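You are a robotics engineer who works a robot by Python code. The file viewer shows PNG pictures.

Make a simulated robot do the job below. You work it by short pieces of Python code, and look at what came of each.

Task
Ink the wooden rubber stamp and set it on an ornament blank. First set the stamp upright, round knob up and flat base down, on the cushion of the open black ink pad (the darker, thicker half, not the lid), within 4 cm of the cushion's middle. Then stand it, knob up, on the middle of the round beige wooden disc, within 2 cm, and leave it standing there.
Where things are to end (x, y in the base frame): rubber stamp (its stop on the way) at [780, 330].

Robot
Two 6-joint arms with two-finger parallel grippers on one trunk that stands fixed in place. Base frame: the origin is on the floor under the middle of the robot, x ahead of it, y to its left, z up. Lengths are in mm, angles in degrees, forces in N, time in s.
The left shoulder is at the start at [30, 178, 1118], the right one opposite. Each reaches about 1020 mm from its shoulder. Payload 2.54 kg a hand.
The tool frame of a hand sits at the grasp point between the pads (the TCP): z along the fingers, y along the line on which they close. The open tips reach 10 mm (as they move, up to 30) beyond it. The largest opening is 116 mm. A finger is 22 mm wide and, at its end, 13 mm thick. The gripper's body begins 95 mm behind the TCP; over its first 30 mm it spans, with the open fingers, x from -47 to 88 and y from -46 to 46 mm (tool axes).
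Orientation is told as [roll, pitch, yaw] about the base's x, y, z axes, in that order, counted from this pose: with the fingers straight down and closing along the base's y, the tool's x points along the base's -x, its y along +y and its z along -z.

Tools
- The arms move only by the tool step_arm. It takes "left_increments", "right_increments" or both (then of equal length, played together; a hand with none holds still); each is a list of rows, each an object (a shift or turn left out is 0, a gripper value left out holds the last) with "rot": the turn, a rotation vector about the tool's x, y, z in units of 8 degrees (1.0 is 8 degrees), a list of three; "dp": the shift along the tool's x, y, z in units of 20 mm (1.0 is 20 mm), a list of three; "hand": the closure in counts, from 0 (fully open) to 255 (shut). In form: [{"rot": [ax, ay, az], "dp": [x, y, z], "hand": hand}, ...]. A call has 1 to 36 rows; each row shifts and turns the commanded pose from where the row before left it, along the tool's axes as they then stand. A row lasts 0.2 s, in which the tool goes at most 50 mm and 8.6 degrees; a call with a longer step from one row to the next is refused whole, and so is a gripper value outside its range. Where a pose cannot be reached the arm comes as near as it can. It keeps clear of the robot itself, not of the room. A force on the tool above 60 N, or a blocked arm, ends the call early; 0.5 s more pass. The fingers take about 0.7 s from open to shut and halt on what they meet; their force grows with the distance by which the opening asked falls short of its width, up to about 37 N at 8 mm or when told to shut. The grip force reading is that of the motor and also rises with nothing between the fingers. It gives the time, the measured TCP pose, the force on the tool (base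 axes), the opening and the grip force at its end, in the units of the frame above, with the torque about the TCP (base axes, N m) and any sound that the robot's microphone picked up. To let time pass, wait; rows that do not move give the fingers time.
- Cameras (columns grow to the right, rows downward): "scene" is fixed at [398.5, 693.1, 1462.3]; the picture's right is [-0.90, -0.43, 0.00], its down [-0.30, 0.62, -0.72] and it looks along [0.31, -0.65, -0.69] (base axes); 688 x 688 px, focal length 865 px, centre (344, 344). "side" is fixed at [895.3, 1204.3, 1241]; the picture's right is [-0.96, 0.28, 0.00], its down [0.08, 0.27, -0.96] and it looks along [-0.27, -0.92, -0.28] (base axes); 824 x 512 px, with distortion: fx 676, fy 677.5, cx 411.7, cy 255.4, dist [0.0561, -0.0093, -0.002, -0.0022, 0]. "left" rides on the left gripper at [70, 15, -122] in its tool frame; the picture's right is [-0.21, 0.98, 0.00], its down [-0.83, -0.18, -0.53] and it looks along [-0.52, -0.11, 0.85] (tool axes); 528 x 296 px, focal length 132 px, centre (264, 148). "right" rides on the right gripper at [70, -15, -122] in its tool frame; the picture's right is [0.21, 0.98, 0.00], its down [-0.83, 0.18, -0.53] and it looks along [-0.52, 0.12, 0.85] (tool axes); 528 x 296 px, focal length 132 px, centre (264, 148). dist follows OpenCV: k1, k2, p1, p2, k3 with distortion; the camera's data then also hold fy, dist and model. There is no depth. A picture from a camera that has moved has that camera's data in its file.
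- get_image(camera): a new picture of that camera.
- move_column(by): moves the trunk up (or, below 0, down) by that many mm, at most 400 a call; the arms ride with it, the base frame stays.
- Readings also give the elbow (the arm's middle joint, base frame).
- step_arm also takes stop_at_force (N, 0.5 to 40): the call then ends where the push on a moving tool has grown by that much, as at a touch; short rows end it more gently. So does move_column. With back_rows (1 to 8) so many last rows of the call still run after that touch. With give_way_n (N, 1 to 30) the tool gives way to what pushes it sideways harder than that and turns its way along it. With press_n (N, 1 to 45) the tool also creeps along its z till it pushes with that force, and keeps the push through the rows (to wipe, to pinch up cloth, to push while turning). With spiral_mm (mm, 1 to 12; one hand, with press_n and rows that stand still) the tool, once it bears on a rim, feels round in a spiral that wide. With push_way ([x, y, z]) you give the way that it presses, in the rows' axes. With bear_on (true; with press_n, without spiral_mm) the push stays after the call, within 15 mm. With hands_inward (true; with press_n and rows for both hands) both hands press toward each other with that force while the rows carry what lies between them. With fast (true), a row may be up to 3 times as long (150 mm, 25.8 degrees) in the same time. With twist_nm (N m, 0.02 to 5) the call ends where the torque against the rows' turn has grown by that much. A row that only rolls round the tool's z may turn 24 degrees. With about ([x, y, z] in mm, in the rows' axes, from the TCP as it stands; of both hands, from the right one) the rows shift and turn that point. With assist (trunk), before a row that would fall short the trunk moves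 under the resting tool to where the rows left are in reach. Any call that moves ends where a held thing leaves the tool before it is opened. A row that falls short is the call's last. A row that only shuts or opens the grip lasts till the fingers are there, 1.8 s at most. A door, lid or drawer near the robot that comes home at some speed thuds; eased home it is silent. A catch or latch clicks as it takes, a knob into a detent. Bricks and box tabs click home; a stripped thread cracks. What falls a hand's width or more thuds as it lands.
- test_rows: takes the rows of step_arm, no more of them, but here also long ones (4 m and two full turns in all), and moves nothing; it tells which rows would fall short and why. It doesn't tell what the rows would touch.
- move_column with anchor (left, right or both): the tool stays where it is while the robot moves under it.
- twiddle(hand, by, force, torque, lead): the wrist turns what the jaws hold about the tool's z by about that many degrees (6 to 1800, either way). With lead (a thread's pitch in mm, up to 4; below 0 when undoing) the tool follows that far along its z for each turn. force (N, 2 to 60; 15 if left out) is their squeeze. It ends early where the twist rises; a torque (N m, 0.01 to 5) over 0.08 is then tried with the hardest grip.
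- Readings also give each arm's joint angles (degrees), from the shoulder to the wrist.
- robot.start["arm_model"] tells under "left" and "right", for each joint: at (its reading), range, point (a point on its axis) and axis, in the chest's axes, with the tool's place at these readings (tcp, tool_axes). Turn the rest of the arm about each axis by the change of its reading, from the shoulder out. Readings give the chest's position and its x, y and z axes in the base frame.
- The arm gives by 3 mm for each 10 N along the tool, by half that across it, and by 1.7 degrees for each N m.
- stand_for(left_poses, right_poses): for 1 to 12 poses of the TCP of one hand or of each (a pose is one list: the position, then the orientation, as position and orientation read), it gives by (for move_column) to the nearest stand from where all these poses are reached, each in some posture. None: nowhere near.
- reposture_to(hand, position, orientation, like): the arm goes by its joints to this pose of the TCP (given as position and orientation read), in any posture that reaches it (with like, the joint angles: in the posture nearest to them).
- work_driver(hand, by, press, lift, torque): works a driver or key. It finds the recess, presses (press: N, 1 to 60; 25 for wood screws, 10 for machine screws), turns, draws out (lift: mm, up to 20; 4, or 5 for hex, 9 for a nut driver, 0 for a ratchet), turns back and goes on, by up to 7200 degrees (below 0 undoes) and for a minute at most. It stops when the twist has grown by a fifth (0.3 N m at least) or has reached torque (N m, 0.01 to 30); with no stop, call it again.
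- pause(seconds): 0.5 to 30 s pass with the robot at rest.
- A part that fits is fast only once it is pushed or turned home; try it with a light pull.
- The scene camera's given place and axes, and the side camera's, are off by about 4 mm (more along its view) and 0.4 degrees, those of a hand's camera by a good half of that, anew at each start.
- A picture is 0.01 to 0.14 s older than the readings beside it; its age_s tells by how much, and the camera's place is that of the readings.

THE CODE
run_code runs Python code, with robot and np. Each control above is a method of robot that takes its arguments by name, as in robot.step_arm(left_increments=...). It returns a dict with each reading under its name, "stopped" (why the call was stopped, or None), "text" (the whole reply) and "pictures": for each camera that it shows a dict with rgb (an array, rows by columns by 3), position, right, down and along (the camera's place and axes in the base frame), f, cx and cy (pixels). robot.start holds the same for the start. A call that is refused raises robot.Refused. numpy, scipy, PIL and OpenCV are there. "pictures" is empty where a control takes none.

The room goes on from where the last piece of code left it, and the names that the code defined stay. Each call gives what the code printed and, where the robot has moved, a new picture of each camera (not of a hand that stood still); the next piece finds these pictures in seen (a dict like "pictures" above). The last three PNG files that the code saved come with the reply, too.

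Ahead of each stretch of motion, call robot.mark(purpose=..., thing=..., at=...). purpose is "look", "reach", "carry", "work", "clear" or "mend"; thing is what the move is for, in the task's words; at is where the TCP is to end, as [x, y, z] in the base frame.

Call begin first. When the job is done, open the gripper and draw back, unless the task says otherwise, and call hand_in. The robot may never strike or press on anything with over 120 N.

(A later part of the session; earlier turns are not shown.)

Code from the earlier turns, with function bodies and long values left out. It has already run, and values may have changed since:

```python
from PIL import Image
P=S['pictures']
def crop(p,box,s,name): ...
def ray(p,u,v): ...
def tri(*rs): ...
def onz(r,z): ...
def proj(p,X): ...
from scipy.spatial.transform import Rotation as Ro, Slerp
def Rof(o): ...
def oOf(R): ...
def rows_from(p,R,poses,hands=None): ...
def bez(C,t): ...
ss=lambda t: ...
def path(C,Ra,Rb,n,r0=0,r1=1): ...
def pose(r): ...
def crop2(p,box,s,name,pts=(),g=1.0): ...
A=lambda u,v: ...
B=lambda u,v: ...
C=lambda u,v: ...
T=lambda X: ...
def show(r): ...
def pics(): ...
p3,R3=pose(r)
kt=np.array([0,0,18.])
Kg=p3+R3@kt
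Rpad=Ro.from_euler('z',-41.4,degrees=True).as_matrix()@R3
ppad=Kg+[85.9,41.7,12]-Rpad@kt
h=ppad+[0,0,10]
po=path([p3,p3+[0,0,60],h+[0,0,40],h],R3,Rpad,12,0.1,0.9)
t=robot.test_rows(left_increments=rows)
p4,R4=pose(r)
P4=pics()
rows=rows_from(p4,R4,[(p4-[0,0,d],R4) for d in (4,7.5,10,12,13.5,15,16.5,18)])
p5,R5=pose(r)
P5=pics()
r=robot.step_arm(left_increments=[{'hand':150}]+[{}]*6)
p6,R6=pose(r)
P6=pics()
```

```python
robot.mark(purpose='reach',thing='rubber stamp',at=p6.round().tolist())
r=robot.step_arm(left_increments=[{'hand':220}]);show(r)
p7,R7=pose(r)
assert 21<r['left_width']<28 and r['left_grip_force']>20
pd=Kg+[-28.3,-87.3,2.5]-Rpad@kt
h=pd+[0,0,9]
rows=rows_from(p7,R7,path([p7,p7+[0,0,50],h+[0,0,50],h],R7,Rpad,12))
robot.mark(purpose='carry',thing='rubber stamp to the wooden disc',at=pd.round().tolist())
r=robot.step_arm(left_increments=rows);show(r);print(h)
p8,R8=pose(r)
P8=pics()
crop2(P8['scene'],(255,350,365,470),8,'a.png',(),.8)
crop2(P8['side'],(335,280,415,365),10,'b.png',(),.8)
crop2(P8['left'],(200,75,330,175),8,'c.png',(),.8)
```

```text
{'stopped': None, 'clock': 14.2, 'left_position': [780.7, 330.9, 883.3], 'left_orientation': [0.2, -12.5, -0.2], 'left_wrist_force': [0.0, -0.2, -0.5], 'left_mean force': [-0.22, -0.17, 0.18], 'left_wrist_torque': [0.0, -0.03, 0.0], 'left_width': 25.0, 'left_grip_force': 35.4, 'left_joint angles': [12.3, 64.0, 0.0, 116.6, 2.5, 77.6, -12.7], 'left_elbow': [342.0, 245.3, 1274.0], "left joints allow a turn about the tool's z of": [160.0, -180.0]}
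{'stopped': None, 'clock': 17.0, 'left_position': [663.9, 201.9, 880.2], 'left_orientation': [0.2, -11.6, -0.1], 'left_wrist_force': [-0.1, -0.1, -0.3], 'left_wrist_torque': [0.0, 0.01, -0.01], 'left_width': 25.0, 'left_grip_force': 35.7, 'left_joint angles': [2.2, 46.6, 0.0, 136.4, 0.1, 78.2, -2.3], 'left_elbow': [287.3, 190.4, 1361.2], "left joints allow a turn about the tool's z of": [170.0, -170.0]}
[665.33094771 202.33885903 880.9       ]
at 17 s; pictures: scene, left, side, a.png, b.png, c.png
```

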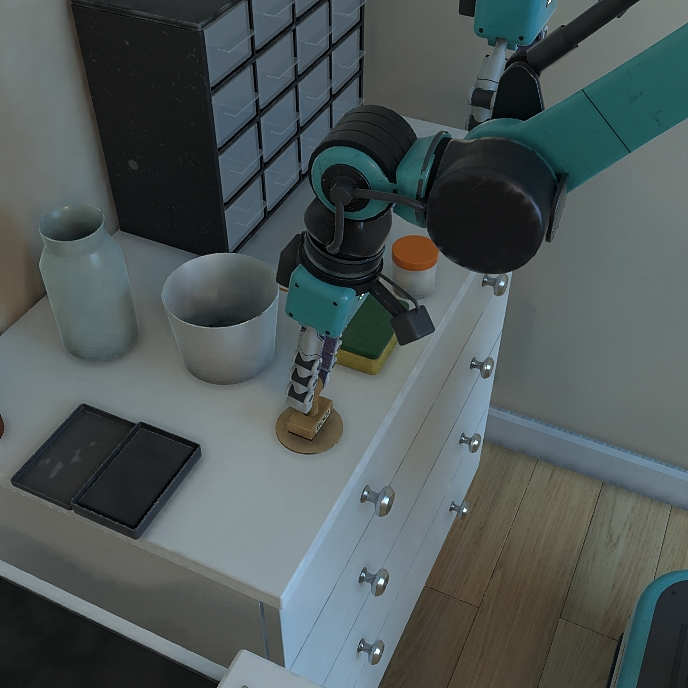

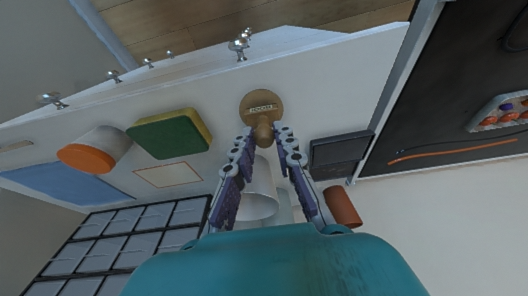

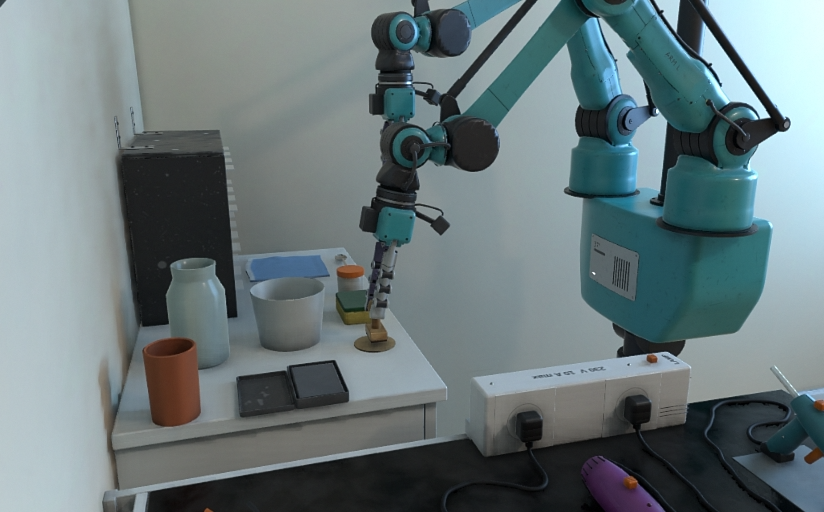

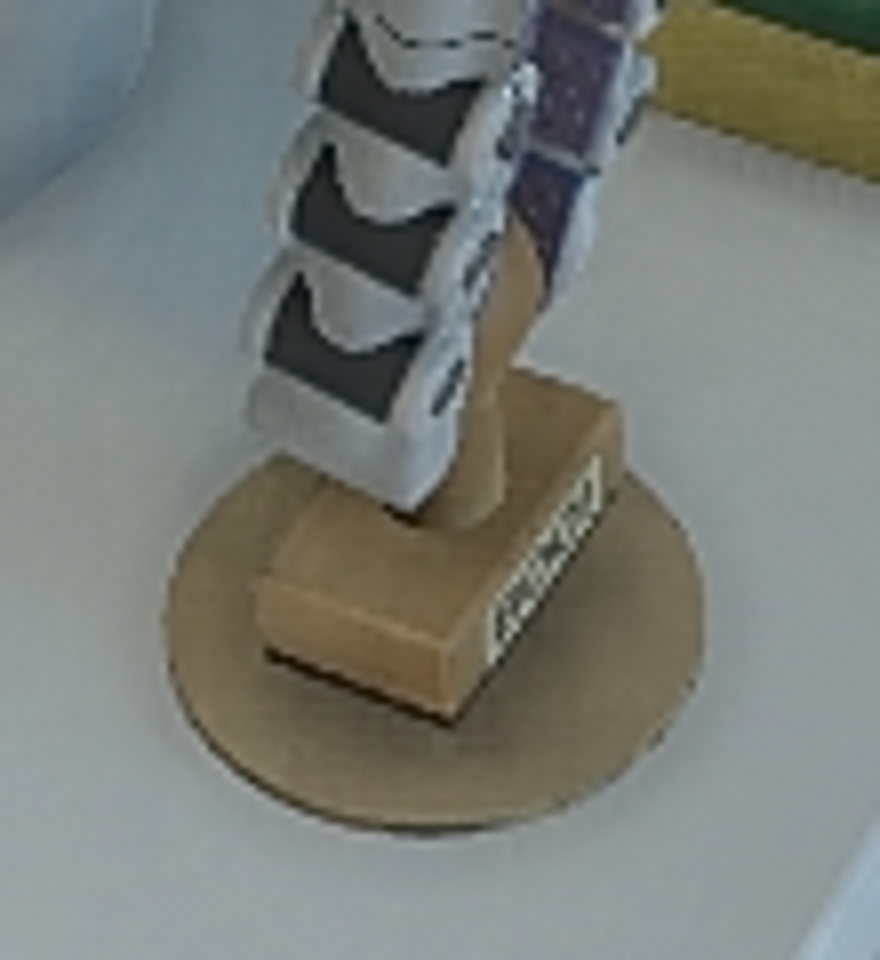

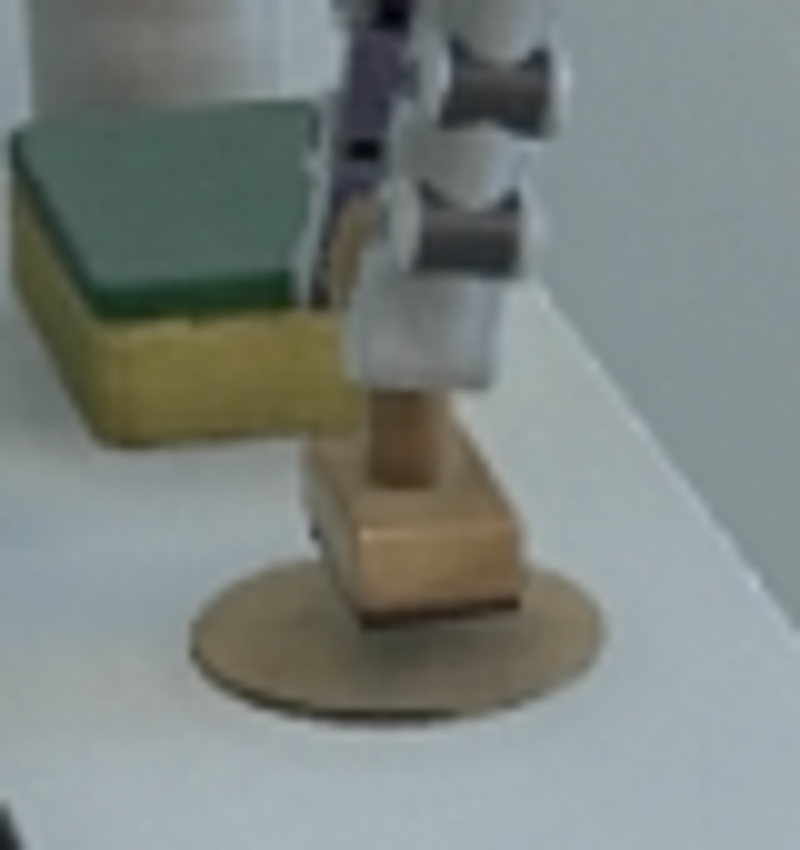

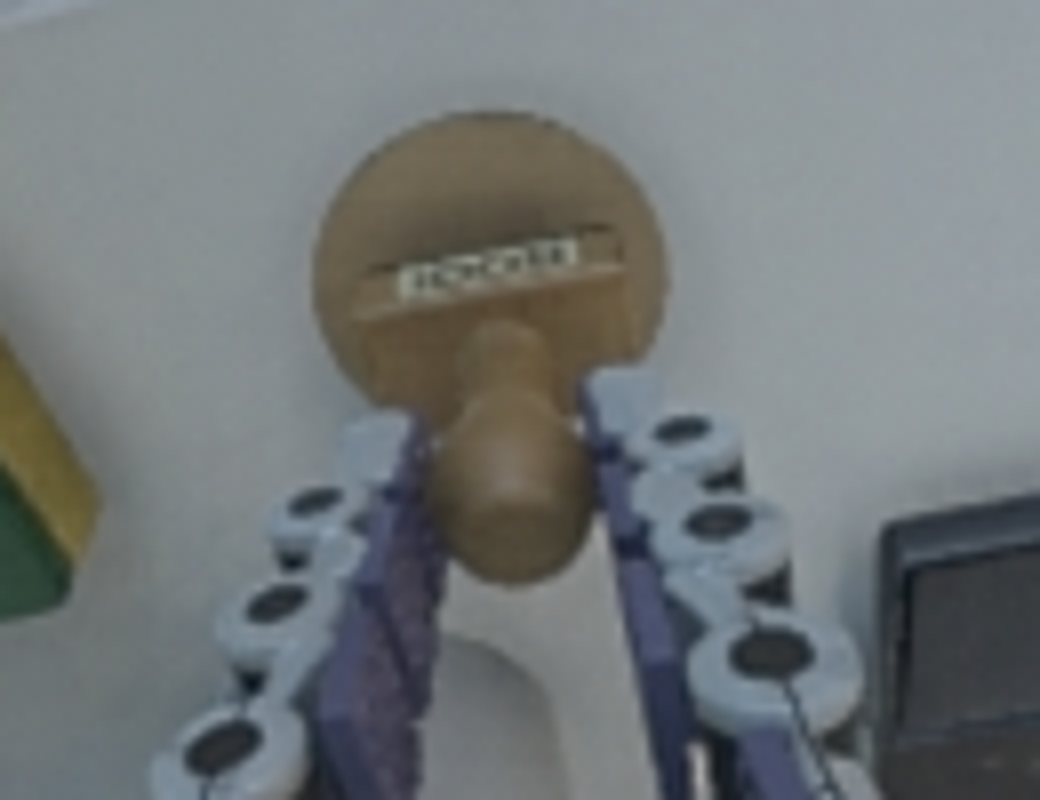

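```python
A=lambda u,v: ray(P8['scene'],255+u/8,350+v/8)
B=lambda u,v: ray(P8['side'],335+u/10,280+v/10)
c1,_=tri(A(258,585),B(360,537));c2,_=tri(A(618,402),B(458,420));dc,_=tri(A(435,620),B(398,635))
off=dc-(c1+c2)/2;print(c1,c2,dc,off)
off=np.clip([off[0],off[1],0],-4,4)
Rd=Rof([0.2,-12.2,-0.1])
rows=rows_from(p8,R8,[(p8+off*min(1,d/5)-[0,0,d],Rd) for d in (2.5,5,7,8.5,10,11.5,13,14.5,16)])
robot.mark(purpose='carry',thing='rubber stamp onto the wooden disc',at=(p8+off-[0,0,9]).round().tolist())
r=robot.step_arm(left_increments=rows,stop_at_force=4);show(r)
p9,R9=pose(r)
P9=pics()
crop2(P9['scene'],(255,350,365,470),8,'a.png',(),.8)
crop2(P9['side'],(335,280,415,365),10,'b.png',(),.8)
```

```text
[679.6 223.6 827.1] [652.9 178.8 827.3] [668.6 199.1 799.2] [  2.35  -2.1  -28.  ]
{'stopped': "stopped in row 8 (left hand): the force on the tool changed by as much as was asked; the commanded pose now lies on the row's line, as far along as the tool got", 'clock': 19.1, 'left_position': [667.4, 199.4, 871.1], 'left_orientation': [0.1, -12.3, 0.0], 'left_wrist_force': [-0.4, 0.3, 0.7], 'left_wrist_torque': [0.03, -0.01, 0.03], 'left_width': 25.0, 'left_grip_force': 36.2, 'left_joint angles': [2.1, 47.8, 0.0, 137.6, 0.4, 77.6, -2.1], 'left_elbow': [292.0, 186.8, 1356.8], "left joints allow a turn about the tool's z of": [170.0, -170.0]}
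at 19 s; pictures: scene, left, side, a.png, b.png
```

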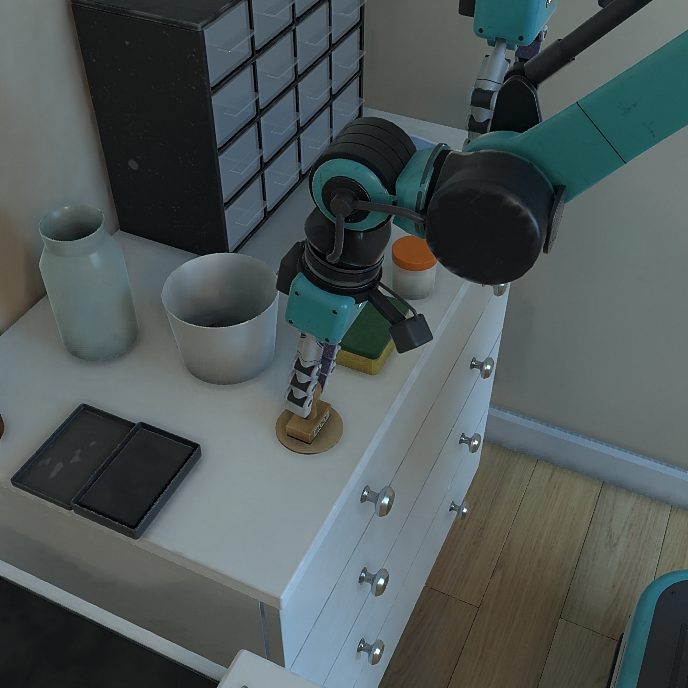

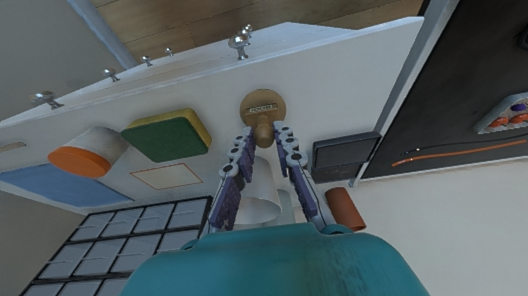

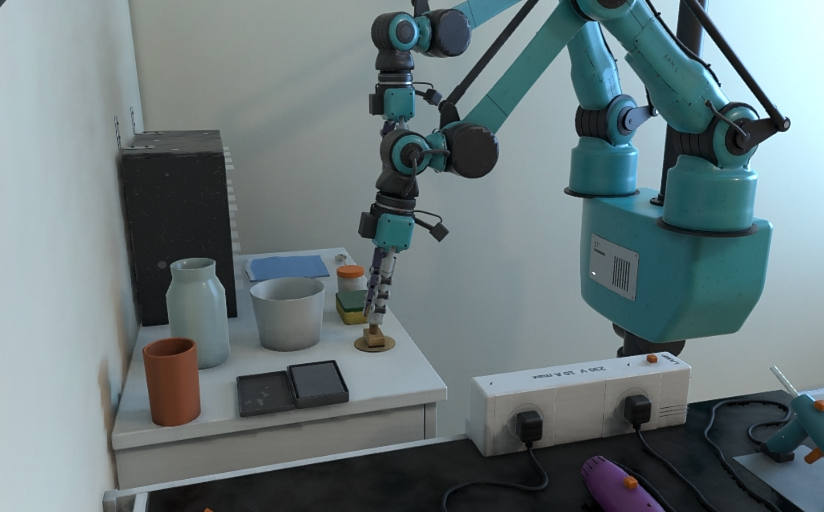

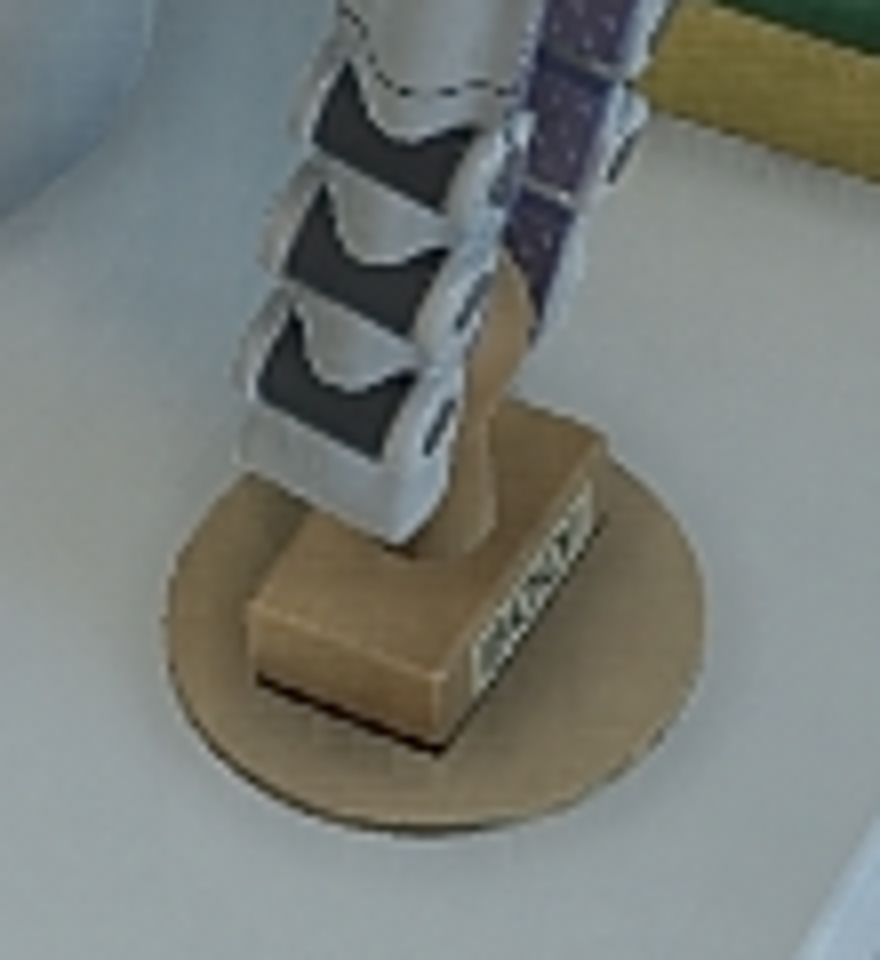

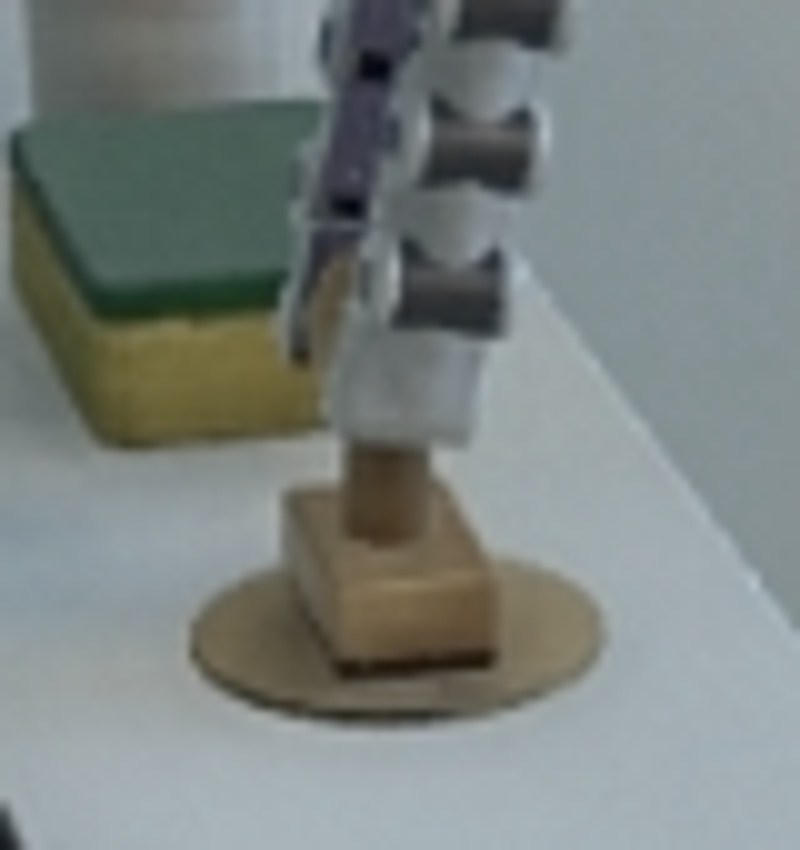

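```python
e=np.array([615,235,1010.])
robot.mark(purpose='clear',thing='rubber stamp',at=e.tolist())
rows=[{'hand':120}]+rows_from(p9,R9,path([p9,p9-90*R9[:,2],e],R9,R9,8),[120,120,100,70,40,10,0,0])
r=robot.step_arm(left_increments=rows);print(r['text'])
PF=pics()
crop2(PF['scene'],(255,350,365,470),8,'a.png',(),.8)
crop2(PF['side'],(335,280,415,365),10,'b.png',(),.8)
d=np.abs(PF['scene']['rgb'].astype(int)-P['scene']['rgb']).clip(0,63).astype(np.uint8)*4
Image.fromarray(d).save('c.png')
```

```text
clock: 21.9
left_position: [614.7, 236.2, 1010.8]
left_orientation: [0.1, -12.3, 0.0]
left_wrist_force: [0.2, -0.5, -0.3]
left_wrist_torque: [0.05, -0.02, -0.01]
left_width: 116.1
left_grip_force: 0.1
left_joint angles: [6.1, 26.8, 0.0, 123.6, 1.3, 77.6, -6.3]
left_elbow: [189.0, 194.1, 1433.7]
right_position: [572.1, -14.6, 1048.7]
right_orientation: [-0.1, 0.0, 0.1]
right_wrist_force: [-0.2, 0.0, 0.1]
right_wrist_torque: [0.03, -0.02, -0.01]
right_width: 116.0
right_grip_force: 0.1
right_joint angles: [-16.8, 27.9, 0.0, 114.4, -0.1, 89.9, 16.8]
right_elbow: [188.1, -130.0, 1428.4]
left joints allow a turn about the tool's z of: [160.0, -170.0]
trunk travel left (down, up): [-166.0, 374.0]
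chest position: [2.8, 0.6, 1117.1]
chest axes: [[1.0, 0.0, -0.0032], [0.0, 1.0, -0.0006], [0.0032, 0.0006, 1.0]]
at 22 s; pictures: scene, left, side, a.png, b.png, c.png
```

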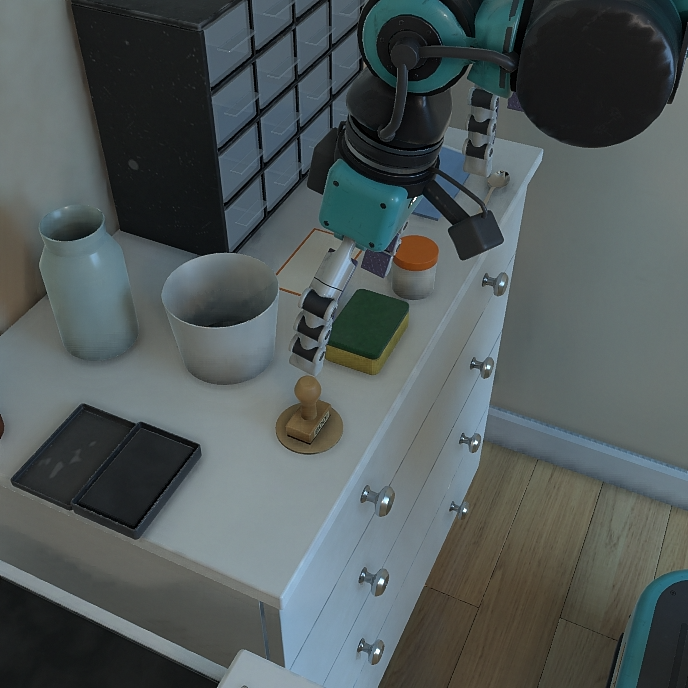

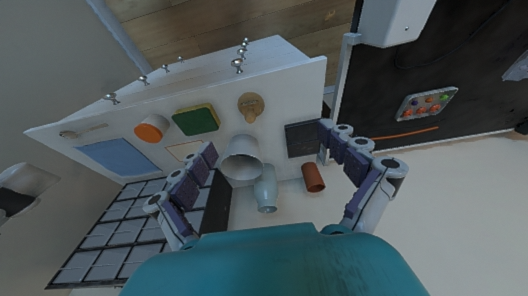

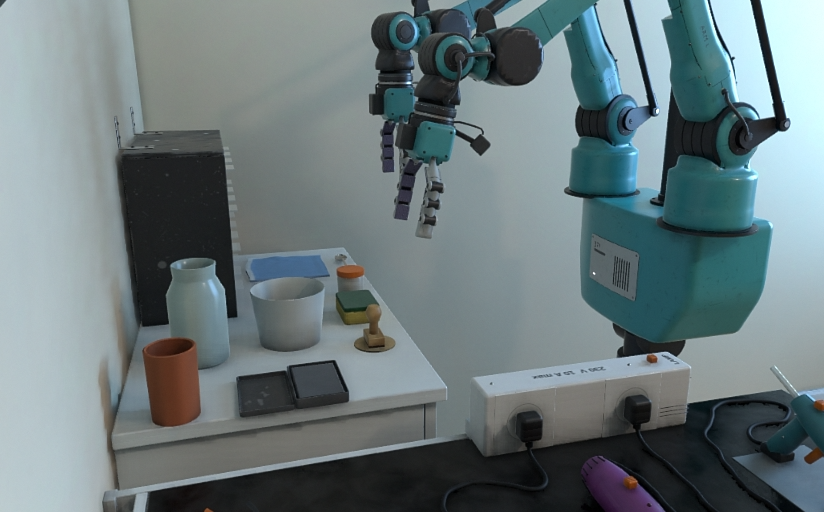

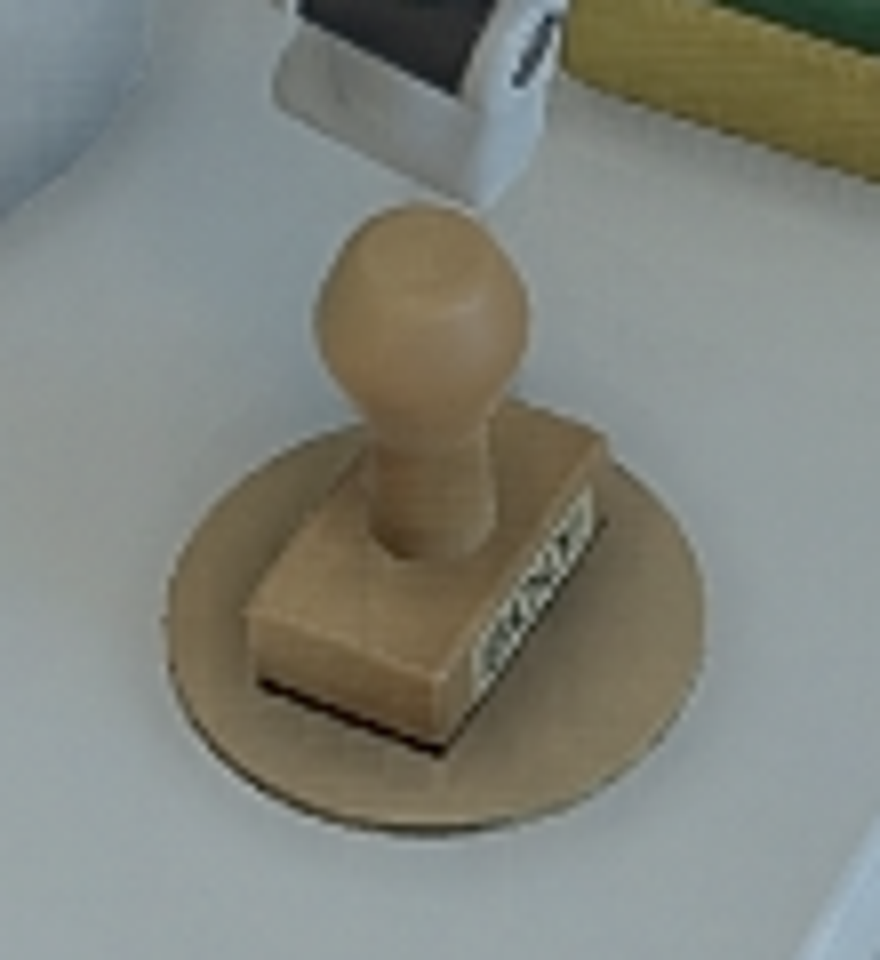

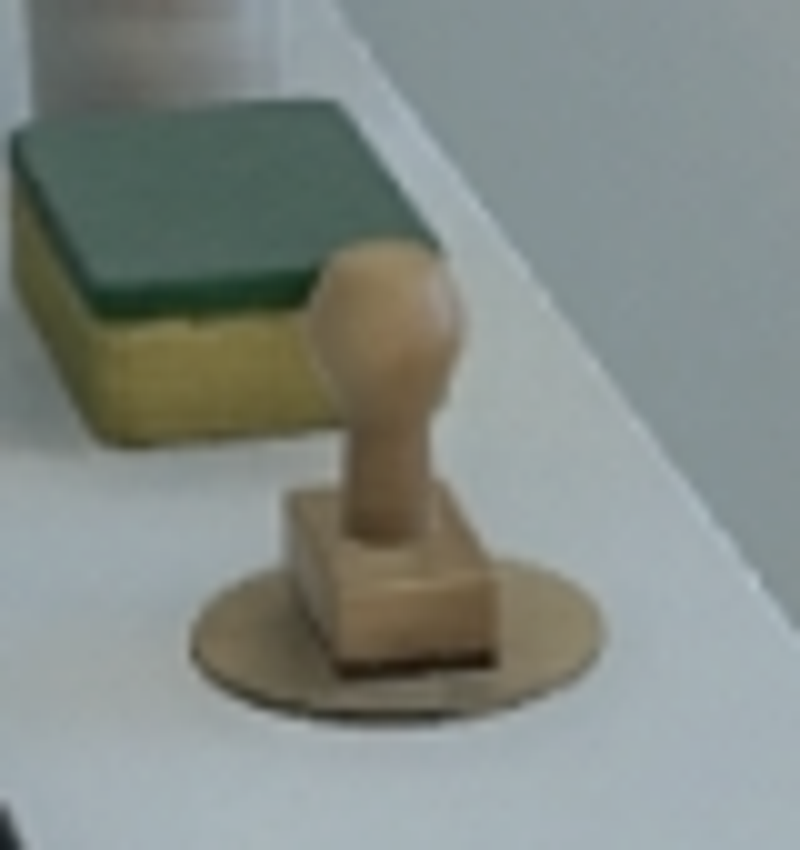

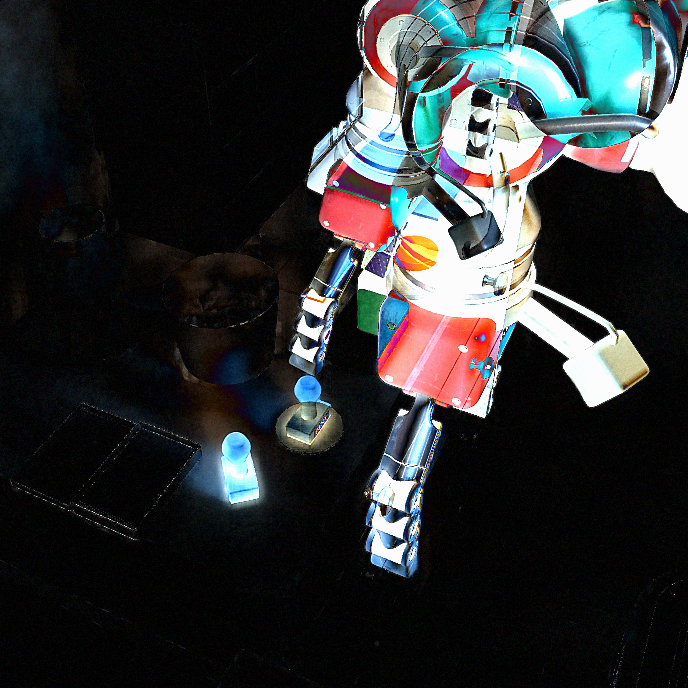

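```python
k,_=tri(A(422,318),B(386,320));print('knob',k,'disc',dc,np.linalg.norm((k-dc)[:2]))
s,_=tri(ray(P6['scene'],50+508/6,390+440/6),ray(P6['side'],270+370/8,300+548/8));print('on pad',s,np.linalg.norm(s[:2]-[782.5,328.3]))
```

```text
knob [669.2 198.4 853.9] disc [668.6 199.1 799.2] 0.921954445729295
on pad [782.4 328.3 828.9] 0.10000000000002274
at 22 s; pictures: none, as the robot has not moved
```

Request:
hand_in()

```text
Handed in.
```

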